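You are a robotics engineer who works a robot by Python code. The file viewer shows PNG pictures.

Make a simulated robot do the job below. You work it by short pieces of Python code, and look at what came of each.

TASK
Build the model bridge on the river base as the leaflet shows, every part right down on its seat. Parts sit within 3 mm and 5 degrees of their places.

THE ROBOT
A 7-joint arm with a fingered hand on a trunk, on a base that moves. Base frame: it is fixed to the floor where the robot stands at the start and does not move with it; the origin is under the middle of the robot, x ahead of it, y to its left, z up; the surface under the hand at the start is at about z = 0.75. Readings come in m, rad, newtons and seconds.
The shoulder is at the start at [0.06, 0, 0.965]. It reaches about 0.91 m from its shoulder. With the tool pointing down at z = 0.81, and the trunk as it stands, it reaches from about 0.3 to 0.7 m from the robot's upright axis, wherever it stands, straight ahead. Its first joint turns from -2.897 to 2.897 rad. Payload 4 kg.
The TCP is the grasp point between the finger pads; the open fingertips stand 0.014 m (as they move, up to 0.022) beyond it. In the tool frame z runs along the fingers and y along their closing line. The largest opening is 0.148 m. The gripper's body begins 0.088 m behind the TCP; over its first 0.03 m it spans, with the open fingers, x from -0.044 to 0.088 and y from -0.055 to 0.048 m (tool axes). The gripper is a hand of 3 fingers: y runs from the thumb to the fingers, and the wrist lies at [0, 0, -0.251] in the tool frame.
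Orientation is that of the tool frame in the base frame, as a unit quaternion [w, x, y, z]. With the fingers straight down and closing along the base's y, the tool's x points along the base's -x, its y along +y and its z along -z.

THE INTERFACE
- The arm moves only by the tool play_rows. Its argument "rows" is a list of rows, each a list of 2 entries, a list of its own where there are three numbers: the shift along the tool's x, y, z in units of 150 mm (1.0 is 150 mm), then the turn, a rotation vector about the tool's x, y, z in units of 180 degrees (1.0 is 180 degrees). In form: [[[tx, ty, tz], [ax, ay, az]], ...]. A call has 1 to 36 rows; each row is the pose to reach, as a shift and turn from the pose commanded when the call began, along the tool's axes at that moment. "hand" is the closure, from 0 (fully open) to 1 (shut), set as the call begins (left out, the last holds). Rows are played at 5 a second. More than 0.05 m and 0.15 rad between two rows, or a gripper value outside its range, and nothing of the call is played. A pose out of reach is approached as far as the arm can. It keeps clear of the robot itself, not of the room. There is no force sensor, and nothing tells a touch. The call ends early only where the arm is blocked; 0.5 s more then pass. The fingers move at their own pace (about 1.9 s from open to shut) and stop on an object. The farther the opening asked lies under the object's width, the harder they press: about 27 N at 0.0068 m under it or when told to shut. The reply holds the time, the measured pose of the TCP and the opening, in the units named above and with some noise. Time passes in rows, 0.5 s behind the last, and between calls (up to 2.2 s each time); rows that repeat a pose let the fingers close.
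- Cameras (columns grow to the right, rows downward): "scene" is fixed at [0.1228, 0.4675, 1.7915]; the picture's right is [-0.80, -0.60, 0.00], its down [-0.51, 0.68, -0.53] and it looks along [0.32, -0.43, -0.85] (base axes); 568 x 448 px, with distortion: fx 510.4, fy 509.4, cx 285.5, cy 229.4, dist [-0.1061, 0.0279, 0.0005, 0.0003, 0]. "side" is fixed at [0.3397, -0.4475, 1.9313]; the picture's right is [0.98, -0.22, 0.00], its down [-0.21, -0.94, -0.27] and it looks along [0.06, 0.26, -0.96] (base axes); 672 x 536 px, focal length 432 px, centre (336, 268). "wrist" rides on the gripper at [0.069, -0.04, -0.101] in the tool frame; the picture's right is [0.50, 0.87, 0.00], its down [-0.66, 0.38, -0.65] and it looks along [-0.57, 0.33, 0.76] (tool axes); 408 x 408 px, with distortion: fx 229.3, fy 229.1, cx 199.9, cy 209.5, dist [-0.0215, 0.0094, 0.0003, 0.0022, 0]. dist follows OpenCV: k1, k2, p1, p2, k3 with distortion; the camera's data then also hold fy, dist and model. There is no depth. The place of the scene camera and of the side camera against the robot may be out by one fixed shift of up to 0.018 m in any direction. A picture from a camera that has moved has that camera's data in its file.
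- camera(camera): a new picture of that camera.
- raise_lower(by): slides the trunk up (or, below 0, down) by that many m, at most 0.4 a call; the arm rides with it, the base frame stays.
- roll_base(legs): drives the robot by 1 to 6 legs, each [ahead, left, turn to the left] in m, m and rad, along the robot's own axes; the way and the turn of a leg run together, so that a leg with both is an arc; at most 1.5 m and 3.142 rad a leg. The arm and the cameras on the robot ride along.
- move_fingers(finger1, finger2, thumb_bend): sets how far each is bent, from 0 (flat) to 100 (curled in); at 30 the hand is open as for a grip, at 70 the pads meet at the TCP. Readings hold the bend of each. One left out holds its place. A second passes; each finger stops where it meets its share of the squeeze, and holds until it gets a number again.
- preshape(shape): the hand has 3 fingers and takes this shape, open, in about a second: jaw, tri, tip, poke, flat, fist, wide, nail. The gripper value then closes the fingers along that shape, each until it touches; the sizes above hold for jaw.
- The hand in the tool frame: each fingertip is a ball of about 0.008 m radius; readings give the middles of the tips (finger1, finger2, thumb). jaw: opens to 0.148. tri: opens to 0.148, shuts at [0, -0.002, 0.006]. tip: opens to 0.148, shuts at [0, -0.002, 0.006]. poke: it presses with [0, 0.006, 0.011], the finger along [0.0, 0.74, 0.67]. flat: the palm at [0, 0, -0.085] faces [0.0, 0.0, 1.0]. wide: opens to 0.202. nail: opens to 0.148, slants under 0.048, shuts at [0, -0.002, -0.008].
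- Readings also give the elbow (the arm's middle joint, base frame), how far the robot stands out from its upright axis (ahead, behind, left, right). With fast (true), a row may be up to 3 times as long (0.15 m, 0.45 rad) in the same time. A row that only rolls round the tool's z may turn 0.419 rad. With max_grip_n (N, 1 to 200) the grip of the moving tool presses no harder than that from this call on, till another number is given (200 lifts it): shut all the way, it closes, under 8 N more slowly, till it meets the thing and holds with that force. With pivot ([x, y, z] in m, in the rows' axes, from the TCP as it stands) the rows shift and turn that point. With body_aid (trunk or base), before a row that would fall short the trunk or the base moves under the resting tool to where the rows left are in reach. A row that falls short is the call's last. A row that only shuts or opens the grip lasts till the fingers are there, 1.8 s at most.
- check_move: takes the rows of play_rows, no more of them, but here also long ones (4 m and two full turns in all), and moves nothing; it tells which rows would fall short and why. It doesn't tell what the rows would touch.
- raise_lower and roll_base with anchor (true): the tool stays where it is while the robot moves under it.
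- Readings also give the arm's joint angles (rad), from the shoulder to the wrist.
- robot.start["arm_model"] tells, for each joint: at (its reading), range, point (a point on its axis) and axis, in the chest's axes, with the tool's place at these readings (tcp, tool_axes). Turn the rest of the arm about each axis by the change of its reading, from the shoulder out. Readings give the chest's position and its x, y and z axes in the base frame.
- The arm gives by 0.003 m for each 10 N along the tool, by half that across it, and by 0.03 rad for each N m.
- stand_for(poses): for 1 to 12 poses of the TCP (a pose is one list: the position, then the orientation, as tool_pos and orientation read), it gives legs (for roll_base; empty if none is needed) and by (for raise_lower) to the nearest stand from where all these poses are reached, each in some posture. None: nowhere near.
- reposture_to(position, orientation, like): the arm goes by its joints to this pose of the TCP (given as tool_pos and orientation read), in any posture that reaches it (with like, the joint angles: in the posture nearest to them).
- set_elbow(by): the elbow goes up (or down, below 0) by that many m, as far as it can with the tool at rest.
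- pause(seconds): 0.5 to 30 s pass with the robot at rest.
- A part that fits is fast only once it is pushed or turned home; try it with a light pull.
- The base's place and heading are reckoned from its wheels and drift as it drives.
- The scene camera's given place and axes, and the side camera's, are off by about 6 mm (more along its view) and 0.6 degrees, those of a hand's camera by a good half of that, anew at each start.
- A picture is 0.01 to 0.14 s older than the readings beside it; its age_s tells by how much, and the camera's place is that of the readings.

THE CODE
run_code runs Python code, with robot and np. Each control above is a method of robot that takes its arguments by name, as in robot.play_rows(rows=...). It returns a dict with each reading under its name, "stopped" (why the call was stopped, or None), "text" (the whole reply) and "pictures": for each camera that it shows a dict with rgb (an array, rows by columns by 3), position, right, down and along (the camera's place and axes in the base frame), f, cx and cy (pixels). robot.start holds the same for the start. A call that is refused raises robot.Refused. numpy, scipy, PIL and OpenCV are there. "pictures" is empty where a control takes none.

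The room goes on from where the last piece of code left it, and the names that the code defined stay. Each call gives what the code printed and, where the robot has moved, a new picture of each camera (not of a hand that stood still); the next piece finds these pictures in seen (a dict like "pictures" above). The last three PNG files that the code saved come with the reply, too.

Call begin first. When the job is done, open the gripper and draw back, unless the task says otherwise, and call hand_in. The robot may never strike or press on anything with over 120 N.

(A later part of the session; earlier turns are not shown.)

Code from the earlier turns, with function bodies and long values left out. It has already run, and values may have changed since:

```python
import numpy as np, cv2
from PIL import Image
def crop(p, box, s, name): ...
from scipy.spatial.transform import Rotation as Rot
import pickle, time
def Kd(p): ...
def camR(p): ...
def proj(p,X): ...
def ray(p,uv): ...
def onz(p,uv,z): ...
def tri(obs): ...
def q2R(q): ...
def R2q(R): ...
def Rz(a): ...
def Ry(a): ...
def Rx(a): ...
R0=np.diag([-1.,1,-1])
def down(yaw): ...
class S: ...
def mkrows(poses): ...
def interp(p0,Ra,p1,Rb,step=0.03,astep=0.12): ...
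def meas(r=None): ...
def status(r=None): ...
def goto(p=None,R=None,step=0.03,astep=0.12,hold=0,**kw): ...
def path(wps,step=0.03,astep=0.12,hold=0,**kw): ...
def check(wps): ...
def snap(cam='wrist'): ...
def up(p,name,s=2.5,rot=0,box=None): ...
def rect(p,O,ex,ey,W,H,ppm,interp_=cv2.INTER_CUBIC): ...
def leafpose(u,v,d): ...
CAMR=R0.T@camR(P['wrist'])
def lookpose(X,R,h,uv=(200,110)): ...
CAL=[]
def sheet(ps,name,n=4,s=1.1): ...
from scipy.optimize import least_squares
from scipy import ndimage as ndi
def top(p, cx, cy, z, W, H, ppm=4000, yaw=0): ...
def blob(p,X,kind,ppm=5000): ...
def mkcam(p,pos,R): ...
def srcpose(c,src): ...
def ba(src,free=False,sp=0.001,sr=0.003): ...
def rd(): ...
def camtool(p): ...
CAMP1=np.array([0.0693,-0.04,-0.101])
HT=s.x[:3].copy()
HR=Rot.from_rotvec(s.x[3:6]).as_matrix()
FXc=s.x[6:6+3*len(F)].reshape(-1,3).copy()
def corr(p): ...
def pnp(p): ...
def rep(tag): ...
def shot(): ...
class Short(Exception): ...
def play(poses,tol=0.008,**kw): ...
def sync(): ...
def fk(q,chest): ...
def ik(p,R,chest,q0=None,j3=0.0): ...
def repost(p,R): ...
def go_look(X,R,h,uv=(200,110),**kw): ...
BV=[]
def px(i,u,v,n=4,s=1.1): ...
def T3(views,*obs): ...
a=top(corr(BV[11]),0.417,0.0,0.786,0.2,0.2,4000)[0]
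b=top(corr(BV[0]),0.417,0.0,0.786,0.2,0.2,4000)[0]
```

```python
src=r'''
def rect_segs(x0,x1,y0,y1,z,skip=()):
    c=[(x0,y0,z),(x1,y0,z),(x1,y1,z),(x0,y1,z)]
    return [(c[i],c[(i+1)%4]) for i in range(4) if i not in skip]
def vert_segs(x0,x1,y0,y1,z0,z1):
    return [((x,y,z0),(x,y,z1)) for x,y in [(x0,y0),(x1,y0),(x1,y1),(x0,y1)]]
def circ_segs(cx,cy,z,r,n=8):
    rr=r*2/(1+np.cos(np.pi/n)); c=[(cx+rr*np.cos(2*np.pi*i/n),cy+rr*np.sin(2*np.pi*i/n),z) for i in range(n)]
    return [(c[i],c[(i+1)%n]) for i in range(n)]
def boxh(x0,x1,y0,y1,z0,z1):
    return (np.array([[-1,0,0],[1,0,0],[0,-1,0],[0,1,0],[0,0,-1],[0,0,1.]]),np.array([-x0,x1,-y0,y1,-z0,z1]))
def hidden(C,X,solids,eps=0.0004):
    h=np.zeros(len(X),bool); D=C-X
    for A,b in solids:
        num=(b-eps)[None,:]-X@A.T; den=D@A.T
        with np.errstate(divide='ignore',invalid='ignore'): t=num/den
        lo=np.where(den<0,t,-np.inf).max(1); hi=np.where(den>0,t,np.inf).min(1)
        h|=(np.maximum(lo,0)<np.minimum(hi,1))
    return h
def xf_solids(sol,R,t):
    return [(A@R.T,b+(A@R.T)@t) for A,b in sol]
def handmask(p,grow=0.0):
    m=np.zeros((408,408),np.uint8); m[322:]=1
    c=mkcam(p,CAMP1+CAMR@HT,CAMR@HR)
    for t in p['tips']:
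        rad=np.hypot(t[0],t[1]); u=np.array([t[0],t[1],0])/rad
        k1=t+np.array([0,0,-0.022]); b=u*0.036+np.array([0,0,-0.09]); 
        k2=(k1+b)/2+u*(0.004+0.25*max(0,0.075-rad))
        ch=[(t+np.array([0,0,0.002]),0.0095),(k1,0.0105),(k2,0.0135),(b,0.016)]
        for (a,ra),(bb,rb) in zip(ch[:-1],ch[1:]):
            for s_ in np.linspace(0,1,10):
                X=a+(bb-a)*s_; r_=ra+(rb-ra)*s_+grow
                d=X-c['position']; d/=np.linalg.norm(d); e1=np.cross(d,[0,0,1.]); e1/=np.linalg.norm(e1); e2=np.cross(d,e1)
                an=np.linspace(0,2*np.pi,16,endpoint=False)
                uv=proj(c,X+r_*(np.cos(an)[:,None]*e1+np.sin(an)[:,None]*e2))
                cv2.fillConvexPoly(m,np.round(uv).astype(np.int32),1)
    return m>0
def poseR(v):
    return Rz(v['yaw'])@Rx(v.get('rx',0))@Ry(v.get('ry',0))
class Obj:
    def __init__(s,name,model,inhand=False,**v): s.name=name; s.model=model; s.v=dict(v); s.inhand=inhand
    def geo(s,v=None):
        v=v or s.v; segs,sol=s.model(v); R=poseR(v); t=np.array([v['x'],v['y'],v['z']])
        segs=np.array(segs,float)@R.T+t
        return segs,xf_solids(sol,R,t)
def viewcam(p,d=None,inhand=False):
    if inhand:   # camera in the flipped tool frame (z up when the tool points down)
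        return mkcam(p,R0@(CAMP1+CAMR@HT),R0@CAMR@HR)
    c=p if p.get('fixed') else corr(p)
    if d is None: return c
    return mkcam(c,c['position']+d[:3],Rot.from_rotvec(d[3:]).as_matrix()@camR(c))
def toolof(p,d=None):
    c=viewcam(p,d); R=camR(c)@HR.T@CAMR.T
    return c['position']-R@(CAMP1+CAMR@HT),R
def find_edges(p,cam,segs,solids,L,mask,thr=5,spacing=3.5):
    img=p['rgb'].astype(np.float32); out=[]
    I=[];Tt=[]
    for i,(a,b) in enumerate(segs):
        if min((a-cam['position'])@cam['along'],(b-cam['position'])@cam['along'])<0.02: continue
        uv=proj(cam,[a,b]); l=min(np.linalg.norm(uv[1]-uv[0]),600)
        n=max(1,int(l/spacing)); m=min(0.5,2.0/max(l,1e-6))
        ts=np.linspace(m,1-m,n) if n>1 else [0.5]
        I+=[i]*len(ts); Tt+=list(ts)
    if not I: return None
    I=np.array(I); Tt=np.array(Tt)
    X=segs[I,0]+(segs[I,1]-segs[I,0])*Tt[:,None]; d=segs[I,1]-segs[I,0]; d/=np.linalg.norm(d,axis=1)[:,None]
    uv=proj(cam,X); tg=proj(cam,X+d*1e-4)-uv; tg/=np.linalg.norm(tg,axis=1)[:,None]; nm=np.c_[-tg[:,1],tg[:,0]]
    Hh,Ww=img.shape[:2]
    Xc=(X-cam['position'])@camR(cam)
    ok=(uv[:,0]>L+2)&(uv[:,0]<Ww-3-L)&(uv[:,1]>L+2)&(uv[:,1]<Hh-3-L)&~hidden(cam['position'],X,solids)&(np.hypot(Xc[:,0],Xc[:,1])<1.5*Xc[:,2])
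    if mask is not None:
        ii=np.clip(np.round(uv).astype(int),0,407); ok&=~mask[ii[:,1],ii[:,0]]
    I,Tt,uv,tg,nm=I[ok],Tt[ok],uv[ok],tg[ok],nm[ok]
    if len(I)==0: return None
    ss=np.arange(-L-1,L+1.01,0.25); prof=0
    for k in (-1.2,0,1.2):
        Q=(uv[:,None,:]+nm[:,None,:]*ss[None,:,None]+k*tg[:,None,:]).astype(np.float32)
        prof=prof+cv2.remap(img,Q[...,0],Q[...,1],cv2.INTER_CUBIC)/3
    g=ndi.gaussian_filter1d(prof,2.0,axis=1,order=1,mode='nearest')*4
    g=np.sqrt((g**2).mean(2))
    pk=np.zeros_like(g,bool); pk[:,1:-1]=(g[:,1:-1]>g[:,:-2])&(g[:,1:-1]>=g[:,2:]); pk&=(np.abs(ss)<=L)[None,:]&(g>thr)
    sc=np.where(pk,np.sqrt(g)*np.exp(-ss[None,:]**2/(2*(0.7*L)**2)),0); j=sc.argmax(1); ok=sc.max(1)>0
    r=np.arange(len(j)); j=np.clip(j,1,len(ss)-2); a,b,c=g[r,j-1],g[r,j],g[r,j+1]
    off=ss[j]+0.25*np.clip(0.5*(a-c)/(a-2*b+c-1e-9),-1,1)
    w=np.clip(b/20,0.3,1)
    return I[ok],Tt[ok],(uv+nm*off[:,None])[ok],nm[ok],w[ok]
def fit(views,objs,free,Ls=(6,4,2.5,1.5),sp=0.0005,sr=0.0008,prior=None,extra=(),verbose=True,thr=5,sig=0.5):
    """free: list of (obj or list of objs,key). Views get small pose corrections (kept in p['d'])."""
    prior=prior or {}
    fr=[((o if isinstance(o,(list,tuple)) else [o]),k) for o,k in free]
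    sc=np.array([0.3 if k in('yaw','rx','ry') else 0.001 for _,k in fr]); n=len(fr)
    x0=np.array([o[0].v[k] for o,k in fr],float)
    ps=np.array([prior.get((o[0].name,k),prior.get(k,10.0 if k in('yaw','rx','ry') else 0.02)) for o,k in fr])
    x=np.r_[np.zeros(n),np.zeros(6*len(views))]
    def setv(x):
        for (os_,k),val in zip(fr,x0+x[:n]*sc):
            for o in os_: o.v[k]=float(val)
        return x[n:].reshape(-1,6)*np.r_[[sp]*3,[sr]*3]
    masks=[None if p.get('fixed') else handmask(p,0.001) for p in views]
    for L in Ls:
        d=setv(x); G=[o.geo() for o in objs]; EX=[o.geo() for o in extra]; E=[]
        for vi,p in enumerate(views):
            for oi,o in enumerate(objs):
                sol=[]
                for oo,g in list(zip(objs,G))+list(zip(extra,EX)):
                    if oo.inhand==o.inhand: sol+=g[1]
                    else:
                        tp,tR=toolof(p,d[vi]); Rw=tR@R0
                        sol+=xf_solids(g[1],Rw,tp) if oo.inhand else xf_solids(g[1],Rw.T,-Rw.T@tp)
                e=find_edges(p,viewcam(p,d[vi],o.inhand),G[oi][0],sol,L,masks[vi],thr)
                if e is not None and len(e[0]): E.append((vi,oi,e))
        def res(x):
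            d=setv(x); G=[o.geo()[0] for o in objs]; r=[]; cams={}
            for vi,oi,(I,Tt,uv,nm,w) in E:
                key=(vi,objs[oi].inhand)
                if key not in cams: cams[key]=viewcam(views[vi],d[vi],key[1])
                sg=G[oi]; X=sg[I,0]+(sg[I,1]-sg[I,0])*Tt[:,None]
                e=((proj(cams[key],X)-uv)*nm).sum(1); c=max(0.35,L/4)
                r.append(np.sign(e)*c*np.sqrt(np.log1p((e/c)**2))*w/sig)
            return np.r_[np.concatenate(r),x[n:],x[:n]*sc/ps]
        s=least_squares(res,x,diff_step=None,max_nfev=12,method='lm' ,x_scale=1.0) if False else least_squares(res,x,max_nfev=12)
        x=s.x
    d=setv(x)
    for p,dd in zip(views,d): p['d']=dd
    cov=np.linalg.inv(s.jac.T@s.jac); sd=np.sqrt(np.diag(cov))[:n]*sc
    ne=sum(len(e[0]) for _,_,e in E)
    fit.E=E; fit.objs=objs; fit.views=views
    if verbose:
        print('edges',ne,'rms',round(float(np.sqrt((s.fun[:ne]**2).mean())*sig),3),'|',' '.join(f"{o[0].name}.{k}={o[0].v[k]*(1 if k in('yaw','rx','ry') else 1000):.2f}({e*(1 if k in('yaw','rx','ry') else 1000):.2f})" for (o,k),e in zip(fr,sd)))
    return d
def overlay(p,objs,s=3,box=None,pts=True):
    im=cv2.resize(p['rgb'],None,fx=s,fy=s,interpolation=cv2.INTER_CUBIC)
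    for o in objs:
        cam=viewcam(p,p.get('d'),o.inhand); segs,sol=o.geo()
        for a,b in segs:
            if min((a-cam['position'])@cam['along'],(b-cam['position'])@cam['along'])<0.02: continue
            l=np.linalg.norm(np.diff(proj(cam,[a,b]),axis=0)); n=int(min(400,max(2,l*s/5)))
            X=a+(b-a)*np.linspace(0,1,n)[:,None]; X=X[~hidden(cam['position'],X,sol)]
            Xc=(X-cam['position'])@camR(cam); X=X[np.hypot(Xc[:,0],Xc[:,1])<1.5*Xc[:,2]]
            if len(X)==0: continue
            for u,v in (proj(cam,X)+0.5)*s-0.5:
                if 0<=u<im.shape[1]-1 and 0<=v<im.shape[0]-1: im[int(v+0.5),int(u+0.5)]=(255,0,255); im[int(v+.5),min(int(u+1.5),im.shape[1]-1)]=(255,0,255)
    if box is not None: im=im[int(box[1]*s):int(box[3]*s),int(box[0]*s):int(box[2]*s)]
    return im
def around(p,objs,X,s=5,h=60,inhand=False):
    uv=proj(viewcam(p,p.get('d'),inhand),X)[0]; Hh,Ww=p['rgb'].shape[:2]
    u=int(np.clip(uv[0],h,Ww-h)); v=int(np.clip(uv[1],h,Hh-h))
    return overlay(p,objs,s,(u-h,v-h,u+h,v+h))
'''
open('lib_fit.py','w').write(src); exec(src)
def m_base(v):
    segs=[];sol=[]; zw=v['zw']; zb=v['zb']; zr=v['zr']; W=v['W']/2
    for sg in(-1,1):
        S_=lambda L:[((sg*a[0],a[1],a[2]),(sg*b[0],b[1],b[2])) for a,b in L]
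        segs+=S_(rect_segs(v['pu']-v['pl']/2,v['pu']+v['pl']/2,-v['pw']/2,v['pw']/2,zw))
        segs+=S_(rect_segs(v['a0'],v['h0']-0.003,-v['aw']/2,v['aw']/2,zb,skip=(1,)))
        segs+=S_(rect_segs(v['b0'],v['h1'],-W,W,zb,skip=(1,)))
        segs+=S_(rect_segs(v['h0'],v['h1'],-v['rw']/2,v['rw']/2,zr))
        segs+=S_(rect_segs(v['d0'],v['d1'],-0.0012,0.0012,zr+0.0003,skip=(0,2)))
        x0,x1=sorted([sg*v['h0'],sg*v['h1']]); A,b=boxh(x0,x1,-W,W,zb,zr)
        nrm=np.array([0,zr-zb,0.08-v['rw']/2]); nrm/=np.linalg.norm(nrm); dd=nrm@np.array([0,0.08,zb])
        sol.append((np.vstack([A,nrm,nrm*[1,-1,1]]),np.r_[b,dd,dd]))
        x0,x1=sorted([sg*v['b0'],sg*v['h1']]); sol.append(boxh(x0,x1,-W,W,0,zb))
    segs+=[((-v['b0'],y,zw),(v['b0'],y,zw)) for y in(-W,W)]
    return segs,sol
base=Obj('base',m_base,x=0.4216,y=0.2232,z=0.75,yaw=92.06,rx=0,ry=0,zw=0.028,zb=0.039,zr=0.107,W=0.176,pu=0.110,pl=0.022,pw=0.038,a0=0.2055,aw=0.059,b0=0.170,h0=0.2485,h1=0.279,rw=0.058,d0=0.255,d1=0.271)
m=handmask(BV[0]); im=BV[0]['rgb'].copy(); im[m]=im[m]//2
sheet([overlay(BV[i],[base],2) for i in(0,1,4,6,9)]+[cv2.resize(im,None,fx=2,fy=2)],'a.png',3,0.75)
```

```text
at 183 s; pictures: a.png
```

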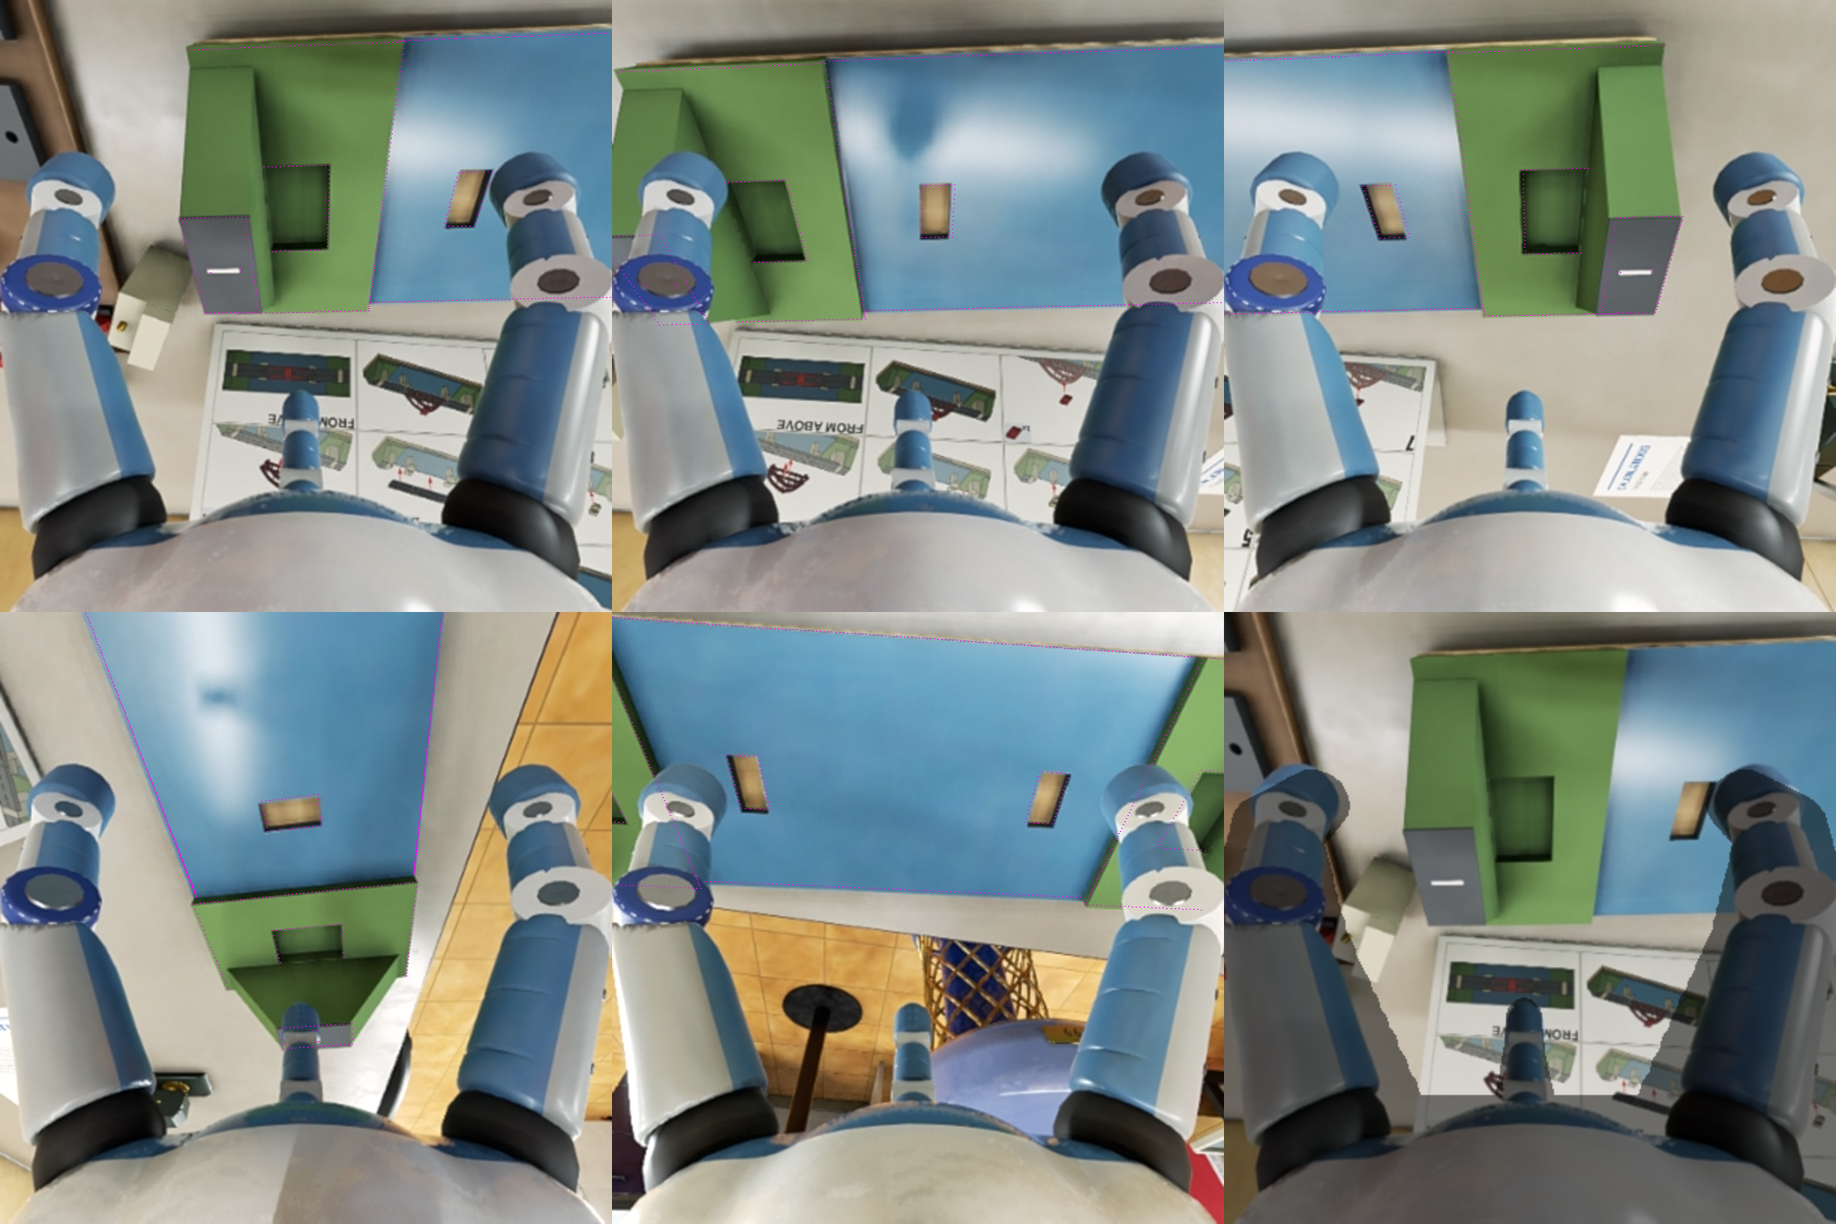

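```python
t0=time.time()
d=fit(BV,[base],[(base,k) for k in 'x y yaw zw zb zr W pu pl pw a0 aw b0 h0 h1 rw d0 d1'.split()],Ls=(4,2.5,1.5))
print(time.time()-t0); print((d[:,:3]*1000).round(1),np.degrees(d[:,3:]).round(2))
def bw(u,v=0,w=0): return np.array([base.v['x'],base.v['y'],base.v['z']])+poseR(base.v)@np.array([u,v,w])
sheet([around(BV[1],[base],bw(-0.11,0,0.028),7,30),around(BV[10],[base],bw(-0.11,0,0.028),7,30),around(BV[3],[base],bw(0.11,0,0.028),7,30),around(BV[6],[base],bw(0.11,0,0.028),7,30),
 around(BV[0],[base],bw(-0.226,0,0.039),5,42),around(BV[11],[base],bw(-0.226,0,0.039),5,42),around(BV[4],[base],bw(0.226,0,0.039),5,42),around(BV[5],[base],bw(0.226,0,0.039),5,42)],'a.png',4,1)
```

```text
edges 3489 rms 0.182 | base.x=421.23(0.16) base.y=222.61(0.16) base.yaw=92.05(0.02) base.zw=29.96(0.30) base.zb=40.19(0.28) base.zr=109.33(0.23) base.W=177.73(0.19) base.pu=110.15(0.12) base.pl=20.87(0.08) base.pw=40.96(0.11) base.a0=204.74(0.21) base.aw=58.82(0.11) base.b0=170.16(0.17) base.h0=246.53(0.25) base.h1=279.10(0.28) base.rw=58.82(0.12) base.d0=254.89(0.32) base.d1=271.35(0.33)
17.143829822540283
[[ 0.9 -0.5  0.1]
 [-0.1  1.   0.3]
 [-0.3  0.1  1.3]
 [ 0.2 -0.6  0.3]
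 [ 0.3  0.7  0.3]
 [ 0.   0.2 -0.3]
 [-0.7 -0.2  0.1]
 [-0.2 -0.5 -0.2]
 [-0.3  0.1 -0.3]
 [ 0.5  0.3 -0.7]
 [ 0.1 -0.4 -0.7]
 [-0.5 -0.1 -0.1]] [[-0.01  0.03  0.09]
 [ 0.01 -0.01 -0.05]
 [-0.    0.   -0.08]
 [-0.04 -0.01 -0.03]
 [-0.    0.01 -0.05]
 [-0.   -0.02 -0.  ]
 [-0.03  0.01  0.04]
 [ 0.02  0.02 -0.02]
 [ 0.02  0.    0.04]
 [ 0.03 -0.01  0.02]
 [ 0.02  0.01  0.04]
 [-0.    0.01 -0.03]]
at 183 s; pictures: a.png
```

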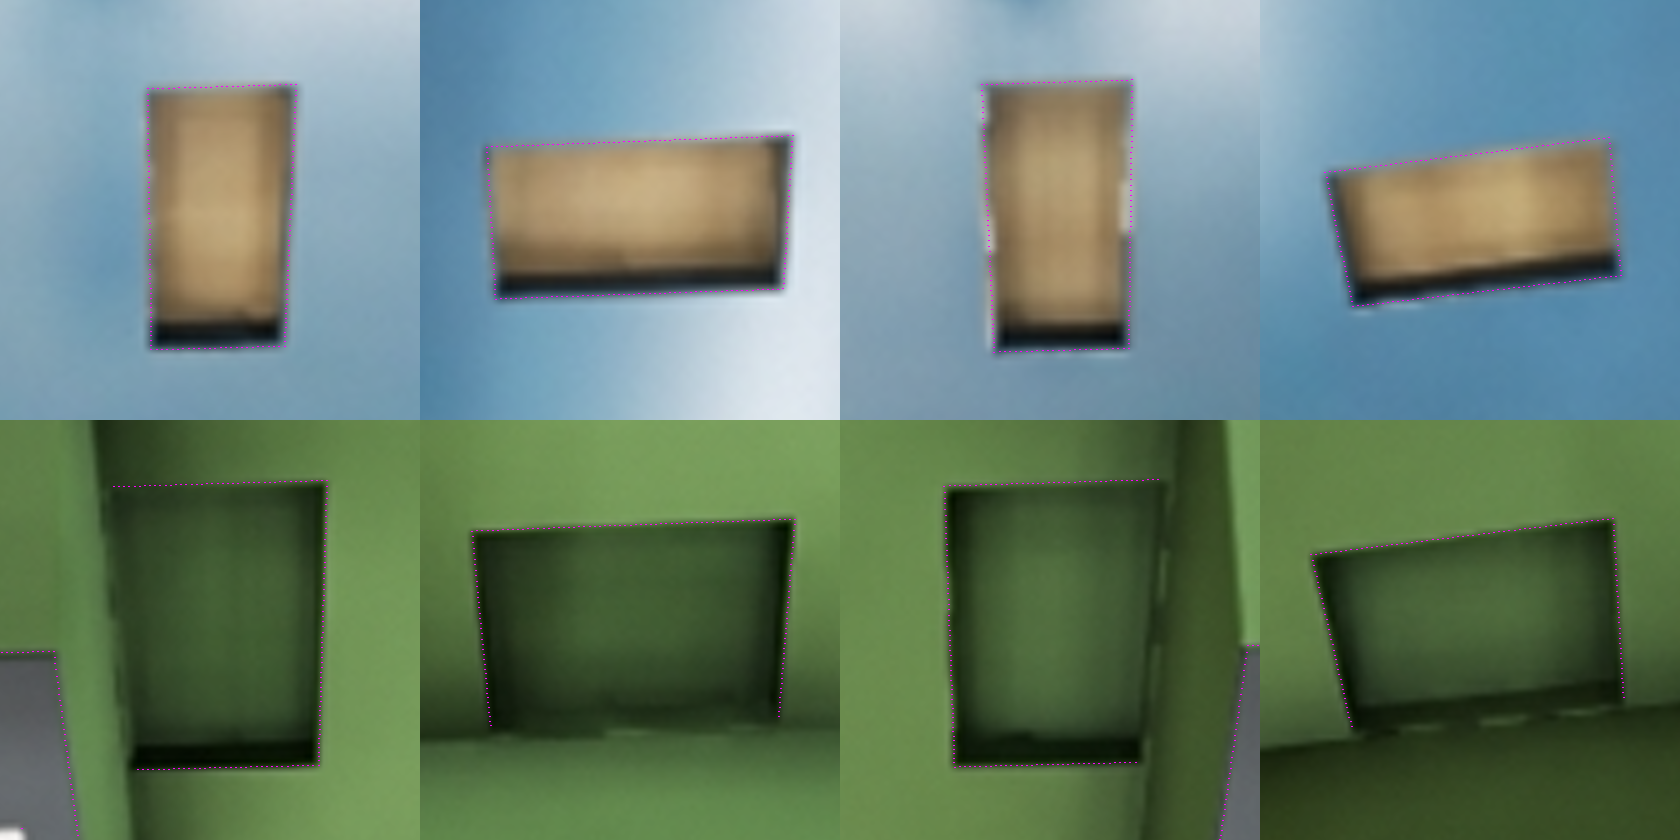

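```python
PV=[]
goto((0.45,-0.08,0.92),down(-120))
for (x,y,z),yaw,h in [((0.507,-0.135,0.80),-120,0.90),((0.507,-0.135,0.80),-30,0.89),((0.507,-0.135,0.80),30,0.89),((0.63,-0.226,0.80),30,0.89),((0.63,-0.226,0.80),-40,0.89),((0.63,-0.226,0.80),-120,0.89),
    ((0.51,-0.28,0.80),-200,0.89),((0.49,-0.29,0.80),-120,0.88),((0.49,-0.29,0.80),-30,0.88),((0.456,-0.385,0.77),-30,0.875),((0.456,-0.385,0.77),-120,0.875),((0.50,-0.37,0.79),-210,0.88)]:
    PV.append(go_look((x,y,z),down(yaw),h,uv=(200,150))); print(S.p,((meas()[0]-S.p)*1000).round(1),S.last['joint angles'])
sheet(PV,'a.png',4,1.1)
```

```text
[ 0.5067 -0.1153  0.9   ] [ 1.5 -0.2  2.1] [0.035, 0.564, -0.283, 1.799, 0.209, 0.806, 0.105]
[ 0.4923 -0.1353  0.89  ] [ 0.9 -1.1  0.7] [0.361, 0.548, 0.07, 1.848, -0.052, 0.745, -1.309]
[ 0.4999 -0.1479  0.89  ] [-0.1 -0.2 -1. ] [0.576, 0.595, 0.326, 1.801, -0.257, 0.789, -2.213]
[ 0.6229 -0.2389  0.89  ] [-1.5  0.2 -1.5] [0.545, 1.005, 0.307, 1.007, -0.283, 1.169, -2.356]
[ 0.6154 -0.2237  0.89  ] [ 0.6  0.1 -1.3] [0.417, 0.942, 0.068, 1.096, -0.061, 1.103, -1.223]
[ 0.6297 -0.2113  0.89  ] [ 0.8 -0.2  0.1] [0.255, 0.988, -0.209, 1.019, 0.192, 1.154, 0.073]
[ 0.5245 -0.2771  0.89  ] [-0.1  2.3  1.4] [0.194, 0.831, -0.545, 1.447, 0.475, 0.993, 1.068]
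[ 0.4897 -0.2802  0.88  ] [-0.   0.8  0.3] [0.426, 0.719, -0.218, 1.587, 0.192, 0.857, -0.194]
[ 0.4802 -0.2903  0.88  ] [-0.7 -0.8  0.4] [0.719, 0.707, 0.161, 1.6, -0.138, 0.845, -1.55]
[ 0.4338 -0.3853  0.875 ] [ 1.1 -0.1 -2.6] [0.904, 0.789, 0.155, 1.468, -0.14, 0.895, -1.751]
[ 0.4557 -0.3628  0.875 ] [ 0.   0.5 -1.2] [0.607, 0.785, -0.204, 1.475, 0.187, 0.901, -0.347]
[ 0.5147 -0.3697  0.88  ] [-0.1 -0.4 -0. ] [0.384, 0.983, -0.567, 1.185, 0.524, 1.119, 1.121]
at 218 s; pictures: scene, wrist, side, a.png
```

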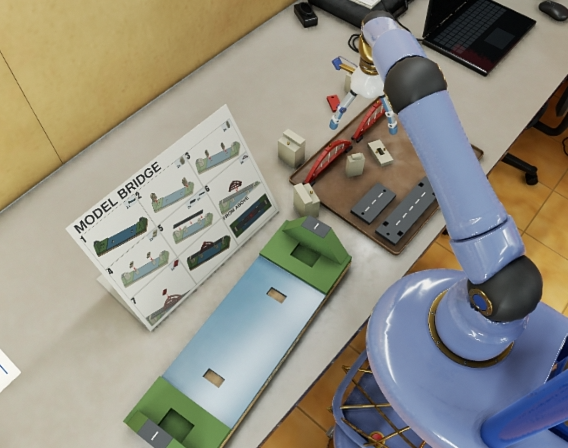

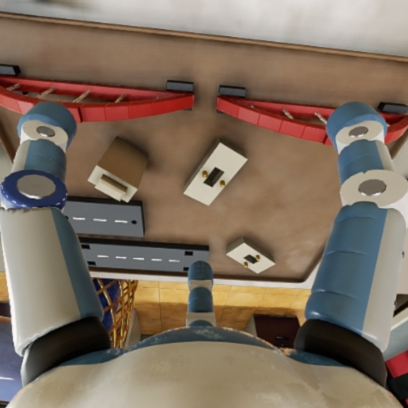

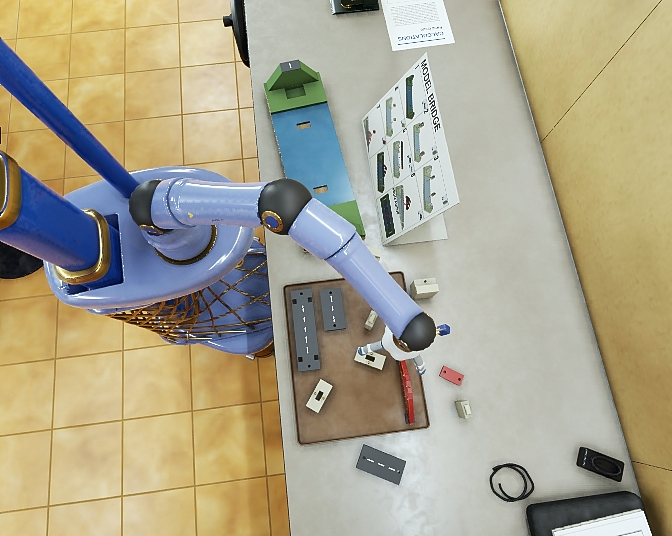

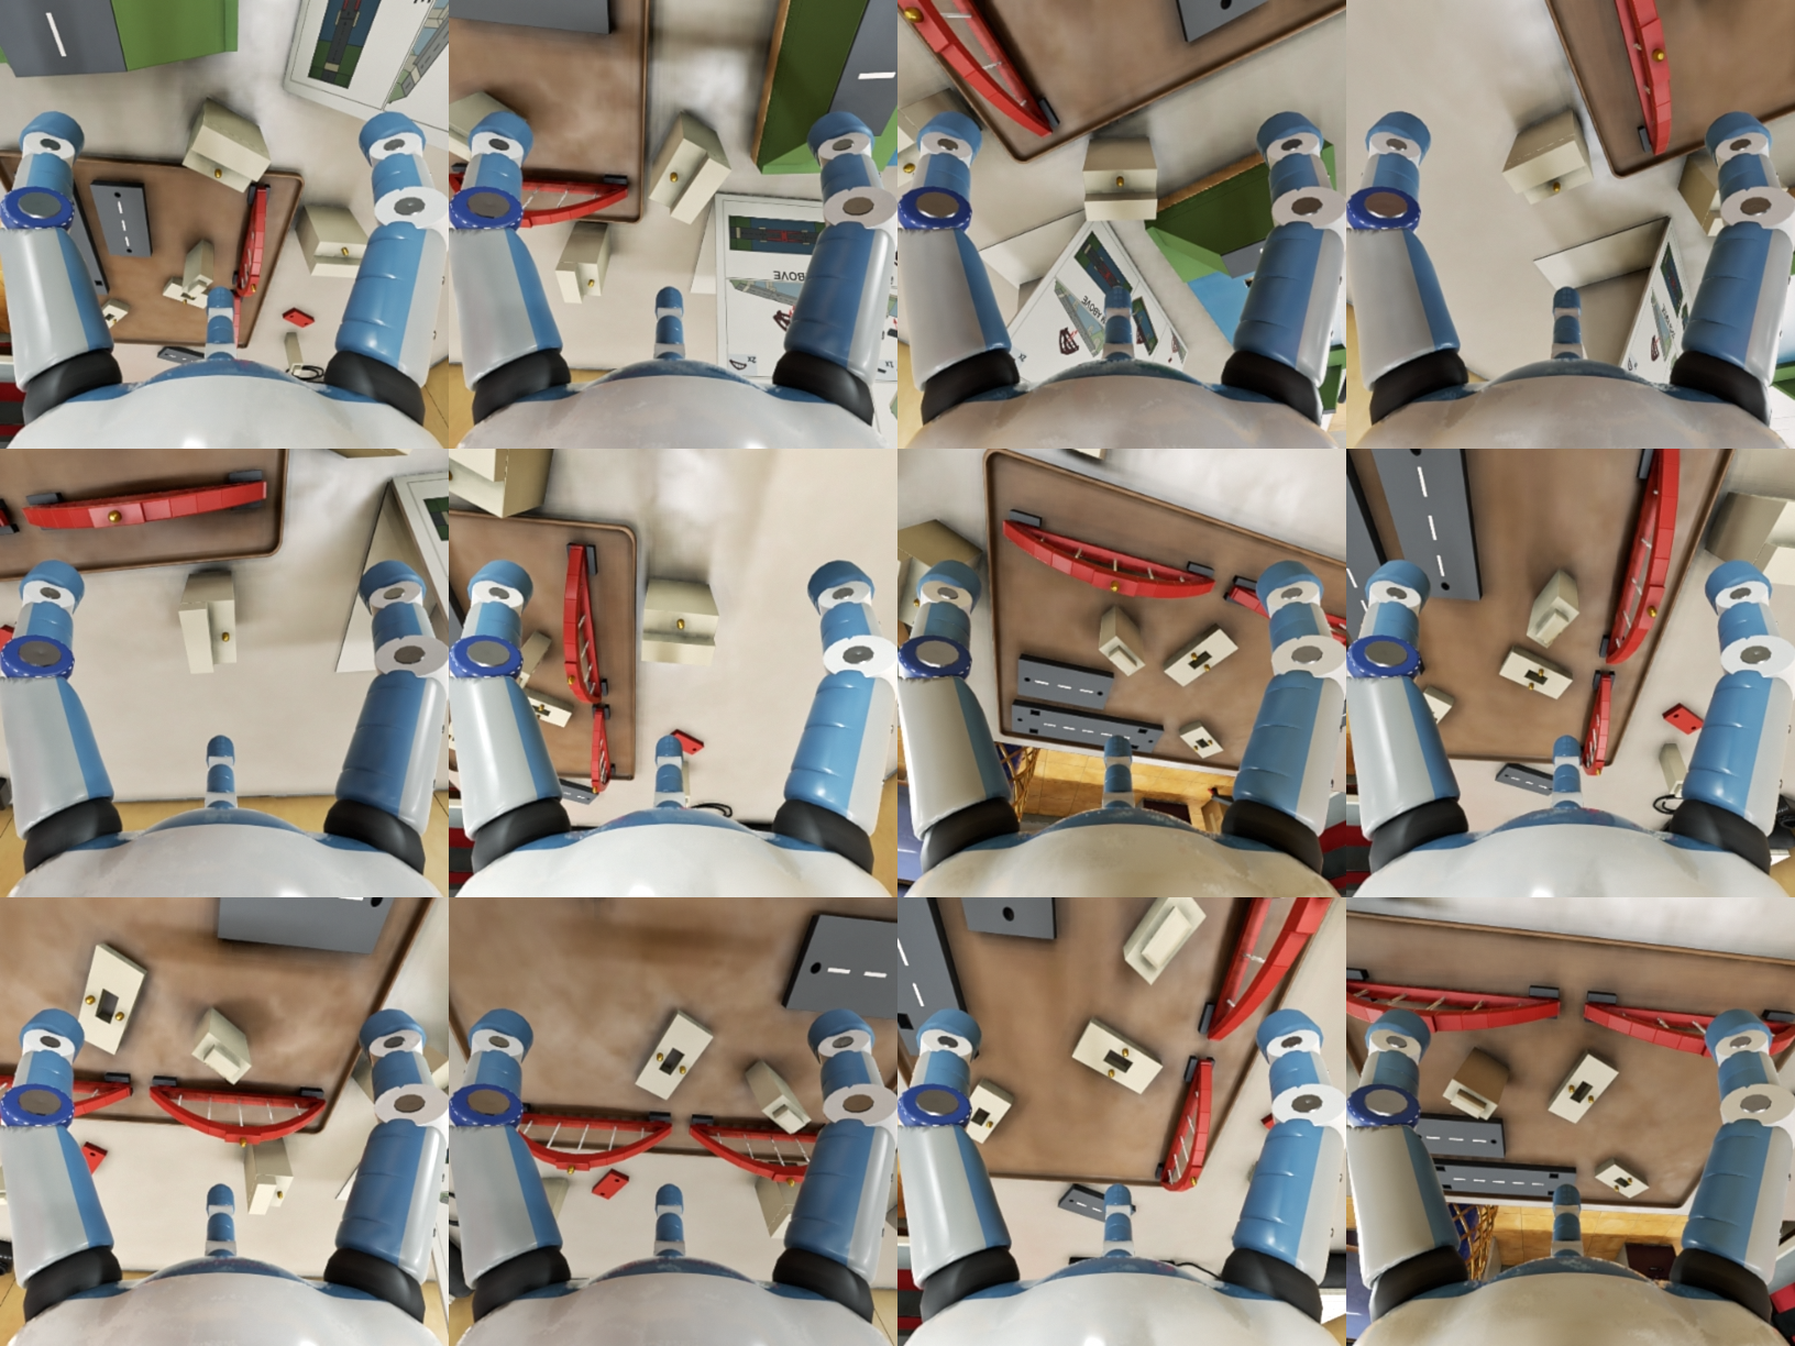

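```python
def gridcrop(p,X,h=55,s=5,inhand=False):
    uv=proj(viewcam(p,None,inhand),X)[0] if len(X)==3 else X
    Hh,Ww=p['rgb'].shape[:2]
    u=int(np.clip(uv[0],h,Ww-h)); v=int(np.clip(uv[1],h,Hh-h))
    im=cv2.resize(p['rgb'][v-h:v+h,u-h:u+h],None,fx=s,fy=s,interpolation=cv2.INTER_CUBIC)
    for a in range((u-h)//20*20+20,u+h,20):
        x=int((a-(u-h)+0.5)*s); cv2.line(im,(x,0),(x,8),(255,0,0),1); cv2.putText(im,str(a),(x-12,20),0,0.4,(255,0,0),1)
    for a in range((v-h)//20*20+20,v+h,20):
        y=int((a-(v-h)+0.5)*s); cv2.line(im,(0,y),(8,y),(255,0,0),1); cv2.putText(im,str(a),(10,y+4),0,0.4,(255,0,0),1)
    return im
sheet([gridcrop(PV[i],(0.507,-0.135,0.79)) for i in(0,1,2)]+[gridcrop(PV[i],(0.64,-0.226,0.79)) for i in(3,4,5)]+[gridcrop(PV[i],(0.479,-0.292,0.79)) for i in(6,7,8)],'a.png',3,1)
```

```text
at 218 s; pictures: a.png
```

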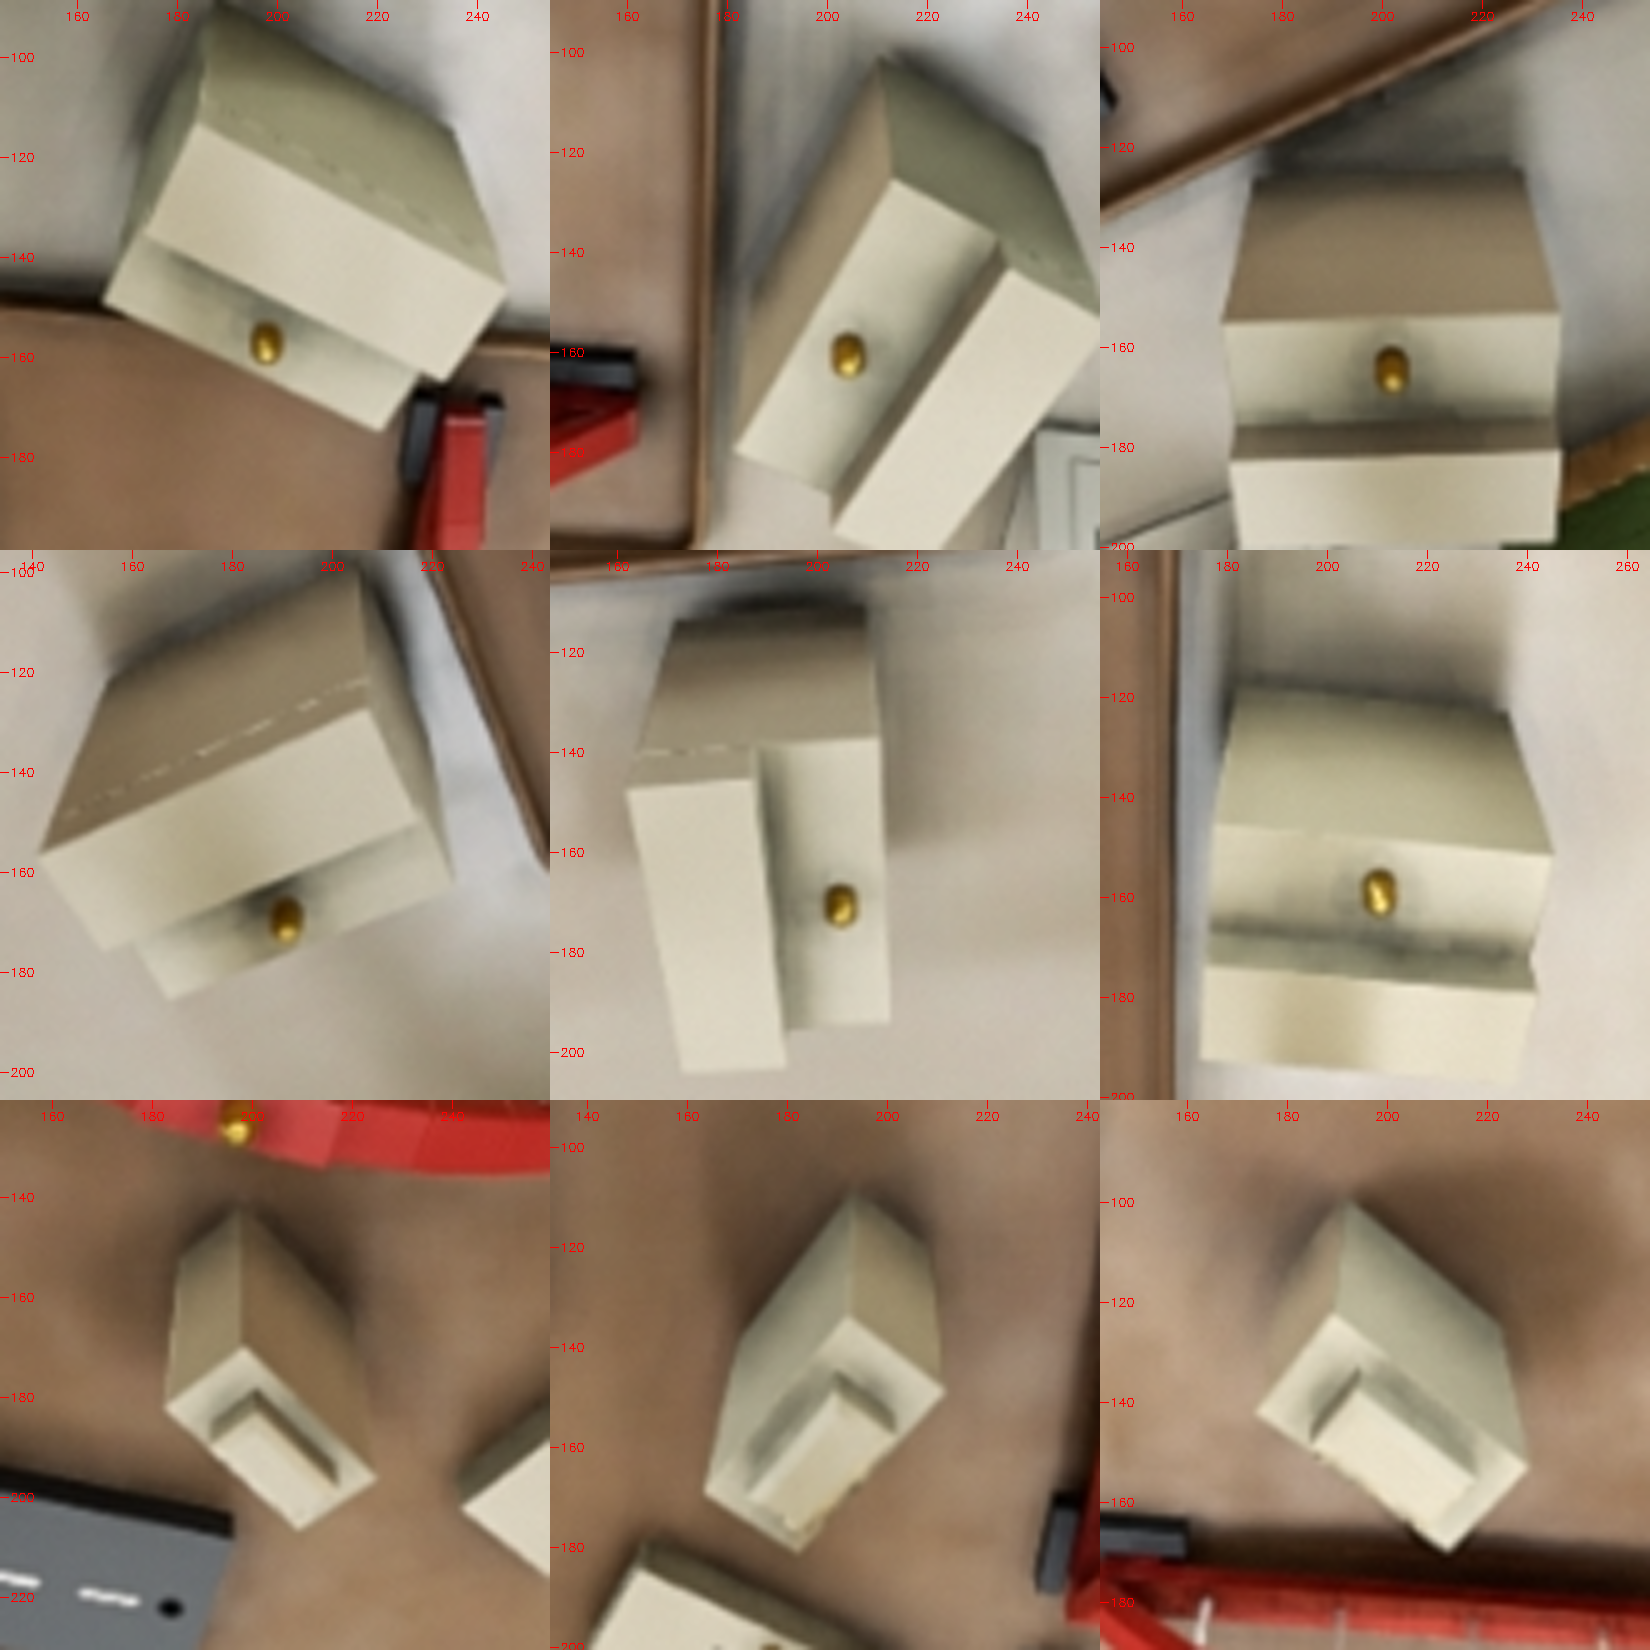

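```python
def gsheet(items,name,n=3,h=55,s=5,inhand=False):
    gsheet.t=[]; ims=[]
    for p,X in items:
        uv=proj(viewcam(p,None,inhand),X)[0] if len(X)==3 else X
        Hh,Ww=p['rgb'].shape[:2]
        u=int(np.clip(uv[0],h,Ww-h)); v=int(np.clip(uv[1],h,Hh-h))
        ims.append(cv2.resize(p['rgb'][v-h:v+h,u-h:u+h],None,fx=s,fy=s,interpolation=cv2.INTER_CUBIC)); gsheet.t.append((p,u-h,v-h))
    gsheet.c=(n,h,s,inhand)
    if name: sheet(ims,name,n,1)
def gp(x,y):
    n,h,s,ih=gsheet.c; w=2*h*s; i=int(y//w)*n+int(x//w); p,u0,v0=gsheet.t[i]
    return viewcam(p,p.get('d'),ih),(u0+(x%w+0.5)/s-0.5,v0+(y%w+0.5)/s-0.5)
def gt(*pts):
    X,r=tri([gp(*q) for q in pts]); print(X,np.abs(r).max()); return X
def gz(pt,z):
    c,uv=gp(*pt); return onz(c,uv,z)[0]
gsheet([(PV[i],(0.507,-0.135,0.79)) for i in(0,1,2)]+[(PV[i],(0.64,-0.226,0.79)) for i in(3,4,5)]+[(PV[i],(0.479,-0.292,0.79)) for i in(6,7,8)],None)
a=gt((103,301),(893,180),(1560,313)); b=gt((380,431),(736,452),(1224,322)); c=gt((143,232),(1010,268),(1562,451)); e=gt((443,382),(833,530),(1231,462)); pg=gt((267,348),(848,360),(1392,375))
print(np.linalg.norm(a-b),gz((200,123),c[2]),gz((505,288),c[2]),gz((1254,178),0.75),gz((1522,170),0.75))
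a2=gt((453,882),(878,738),(1214,826)); b2=gt((168,998),(890,1022),(1552,856)); c2=gt((370,708),(627,792),(1200,1058)); pg2=gt((287,925),(841,910),(1380,897))
print('pier')
p1=gt((243,1347),(943,1391),(1448,1551)); p2=gt((165,1408),(848,1317),(1527,1467)); p3=gt((298,1529),(705,1492),(1337,1317)); p4=gt((377,1477),(797,1552),(1257,1412))
gt((210,1443),(838,1391),(1476,1480))
```

```text
[ 0.4765 -0.1262  0.8184] 1.2
[ 0.5269 -0.1532  0.8185] 0.7
[ 0.4857 -0.1085  0.83  ] 1.0
[ 0.5361 -0.1354  0.8305] 0.7
[ 0.5054 -0.1328  0.8234] 0.9
0.05720123707662364 [ 0.4948 -0.0914  0.83  ] [ 0.5444 -0.1181  0.83  ] [ 0.5282 -0.1527  0.75  ] [ 0.4776 -0.1254  0.75  ]
[ 0.6112 -0.2134  0.8164] 0.4
[ 0.6684 -0.2186  0.8169] 0.6
[ 0.6072 -0.2525  0.8294] 0.7
[ 0.639  -0.2237  0.822 ] 0.6
pier
[ 0.499  -0.2812  0.8142] 1.4
[ 0.4834 -0.2689  0.8141] 1.4
[ 0.4586 -0.2995  0.8149] 1.5
[ 0.4739 -0.3125  0.8139] 1.4
[ 0.4819 -0.2779  0.8213] 1.4
at 218 s; pictures: none, as the robot has not moved
```

```python
src2=r'''
def m_ab(v):
    l,w,h,H,xw=v['l']/2,v['w']/2,v['h'],v['H'],v['xw']
    segs=rect_segs(-l,xw,-w,w,h,skip=(1,))+rect_segs(xw,l,-w,w,H)+[((-l,y,0.004),(-l,y,h)) for y in(-w,w)]+[((l,y,0.004),(l,y,H)) for y in(-w,w)]+[((xw,y,h),(xw,y,H)) for y in(-w,w)]
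    if v.get('bottom',0): segs+=rect_segs(-l,l,-w,w,0)
    return segs,[boxh(-l,l,-w,w,0,h),boxh(xw,l,-w,w,0,H)]
def m_pier(v):
    l,w,h,H,tl,tw=v['l']/2,v['w']/2,v['h'],v['H'],v['tl']/2,v['tw']/2
    segs=rect_segs(-l,l,-w,w,h)+vert_segs(-l,l,-w,w,0.004,h)+rect_segs(-tl,tl,-tw,tw,H)
    if v.get('bottom',0): segs+=rect_segs(-l,l,-w,w,0)
    return segs,[boxh(-l,l,-w,w,0,h),boxh(-tl,tl,-tw,tw,0,H)]
def m_cap(v):
    l,w,h,tl,tw=v['l']/2,v['w']/2,v['h'],v['tl']/2,v['tw']/2
    segs=rect_segs(-l,l,-w,w,h)+vert_segs(-l,l,-w,w,0.001,h)+rect_segs(-tl,tl,-tw,tw,h)
    if v.get('bottom',0): segs+=rect_segs(-l,l,-w,w,0)
    return segs,[boxh(-l,l,-w,w,0,h)]+[boxh(s*v['px']-0.004,s*v['px']+0.004,-0.004,0.004,h-0.001,h+0.009) for s in(-1,1)]
def m_deck(v):
    l,w,h=v['l']/2,v['w']/2,v['h']
    segs=rect_segs(-l,l,-w,w,h)+circ_segs(v['hx'],0,h,v['hr'])+circ_segs(-v['hx2'] if 'hx2' in v else -v['hx'],0,h,v['hr'])
    if 'sx' in v:
        for a in(-1,1):
            for b in(-1,1): segs+=rect_segs(a*v['sx']-v['sl']/2,a*v['sx']+v['sl']/2,b*v['sy']-v['sw']/2,b*v['sy']+v['sw']/2,h)
    for k in range(v.get('nd',0)):
        c=(k-(v['nd']-1)/2)*v['dp']; segs+=rect_segs(c-0.008,c+0.008,-0.0012,0.0012,h+0.0002,skip=(0,2))
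    if v.get('bottom',0): segs+=rect_segs(-l,l,-w,w,0)
    return segs,[boxh(-l,l,-w,w,0,h)]
'''
open('lib_models.py','w').write(src2); exec(src2)
ABD=dict(l=0.039,w=0.057,h=0.068,H=0.080,xw=0.0005,rx=0,ry=0)
ab1=Obj('ab1',m_ab,x=0.5109,y=-0.1225,z=0.75,yaw=61.8,**ABD); ab2=Obj('ab2',m_ab,x=0.638,y=-0.2354,z=0.749,yaw=-95.2,**ABD)
fit(PV[:6],[ab1,ab2],[(o,k) for o in(ab1,ab2) for k in('x','y','z','yaw')]+[([ab1,ab2],k) for k in('l','w','H','xw')],Ls=(4,2.5,1.5))
pier1=Obj('pier1',m_pier,x=0.4787,y=-0.2905,z=0.754,yaw=141.7,l=0.0195,w=0.0395,h=0.060,H=0.067,tl=0.010,tw=0.024,rx=0,ry=0)
fit(PV[6:12],[pier1],[(pier1,k) for k in('x','y','z','yaw','l','w','H','tl','tw')],Ls=(4,2.5,1.5))
def ang(a,b): return np.degrees(np.arctan2(b[1]-a[1],b[0]-a[0]))
m=(FXc[5]+FXc[6])/2; dL=Obj('dL',m_deck,x=m[0],y=m[1],z=0.755,yaw=ang(FXc[6],FXc[5]),l=0.216,w=0.058,h=0.010,hx=0.0977,hr=0.0036,sx=0.0778,sy=0.021,sl=0.013,sw=0.011,nd=5,dp=0.028,rx=0,ry=0)
m=(FXc[0]+FXc[1])/2; dS1=Obj('dS1',m_deck,x=m[0],y=m[1],z=0.755,yaw=ang(FXc[1],FXc[0]),l=0.114,w=0.058,h=0.010,hx=0.0454,hx2=0.0454,hr=0.0036,nd=3,dp=0.028,rx=0,ry=0)
fit(CAL[6:],[dL,dS1],[(o,k) for o in(dL,dS1) for k in('x','y','z','yaw','l','w','hx','hr')]+[(dL,k) for k in('sx','sy','sl','sw')]+[(dS1,'hx2')],Ls=(3,1.5))
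sheet([around(PV[i],[ab1],(0.507,-0.135,0.79),4,55) for i in(0,1)]+[around(PV[i],[ab2],(0.64,-0.226,0.79),4,55) for i in(3,5)]+[around(PV[i],[pier1],(0.479,-0.292,0.79),4,55) for i in(7,8,10,11)],'a.png',4,1)
gsheet([(PV[i],(0.456,-0.385,0.77)) for i in(8,9,10,11)]+[(CAL[7],(0.456,-0.385,0.77)),(CAL[13],(0.307,-0.45,0.77))],'b.png')
```

```text
edges 791 rms 0.141 | ab1.x=511.33(0.22) ab1.y=-122.25(0.24) ab1.z=749.55(0.42) ab1.yaw=62.05(0.11) ab2.x=637.81(0.32) ab2.y=-235.30(0.25) ab2.z=749.15(0.44) ab2.yaw=-95.46(0.12) ab1.l=39.98(0.10) ab1.w=57.92(0.14) ab1.H=79.94(0.12) ab1.xw=0.10(0.05)
edges 448 rms 0.209 | pier1.x=478.50(0.24) pier1.y=-290.20(0.23) pier1.z=755.11(0.41) pier1.yaw=141.22(0.15) pier1.l=20.01(0.09) pier1.w=40.13(0.13) pier1.H=68.17(0.16) pier1.tl=11.94(0.11) pier1.tw=23.89(0.15)
Traceback (most recent call last):
  File "code25", line 38, in <module>
    fit(CAL[6:],[dL,dS1],[(o,k) for o in(dL,dS1) for k in('x','y','z','yaw','l','w','hx','hr')]+[(dL,k) for k in('sx','sy','sl','sw')]+[(dS1,'hx2')],Ls=(3,1.5))
    ~~~^^^^^^^^^^^^^^^^^^^^^^^^^^^^^^^^^^^^^^^^^^^^^^^^^^^^^^^^^^^^^^^^^^^^^^^^^^^^^^^^^^^^^^^^^^^^^^^^^^^^^^^^^^^^^^^^^^^^^^^^^^^^^^^^^^^^^^^^^^^^^^^^^^^^^^^^^
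KeyError: 'tips'
at 218 s; pictures: none, as the robot has not moved
```

```python
for c in CAL: c['tips']=np.array(robot.start['fingertips'])
fit(CAL[6:],[dL,dS1],[(o,k) for o in(dL,dS1) for k in('x','y','z','yaw','l','w','hx','hr')]+[(dL,k) for k in('sx','sy','sl','sw')]+[(dS1,'hx2')],Ls=(3,1.5))
sheet([around(PV[i],[ab1],(0.507,-0.135,0.79),4,55) for i in(0,1)]+[around(PV[i],[ab2],(0.64,-0.226,0.79),4,55) for i in(3,5)]+[around(PV[i],[pier1],(0.479,-0.292,0.79),4,55) for i in(7,8,10,11)],'a.png',4,1)
gsheet([(PV[i],(0.456,-0.385,0.77)) for i in(8,9,10,11)]+[(CAL[7],(0.456,-0.385,0.77)),(CAL[13],(0.307,-0.45,0.77))],'b.png')
```

```text
edges 2912 rms 0.119 | dL.x=302.70(0.17) dL.y=-272.60(0.18) dL.z=754.97(0.30) dL.yaw=85.05(0.02) dL.l=217.14(0.24) dL.w=57.88(0.08) dL.hx=97.74(0.12) dL.hr=3.31(0.05) dS1.x=385.93(0.19) dS1.y=-234.76(0.18) dS1.z=754.95(0.31) dS1.yaw=85.04(0.05) dS1.l=112.49(0.16) dS1.w=57.66(0.09) dS1.hx=45.38(0.12) dS1.hr=3.29(0.06) dL.sx=77.80(0.09) dL.sy=20.92(0.04) dL.sl=12.81(0.09) dL.sw=10.79(0.08) dS1.hx2=45.36(0.13)
at 218 s; pictures: a.png, b.png
```

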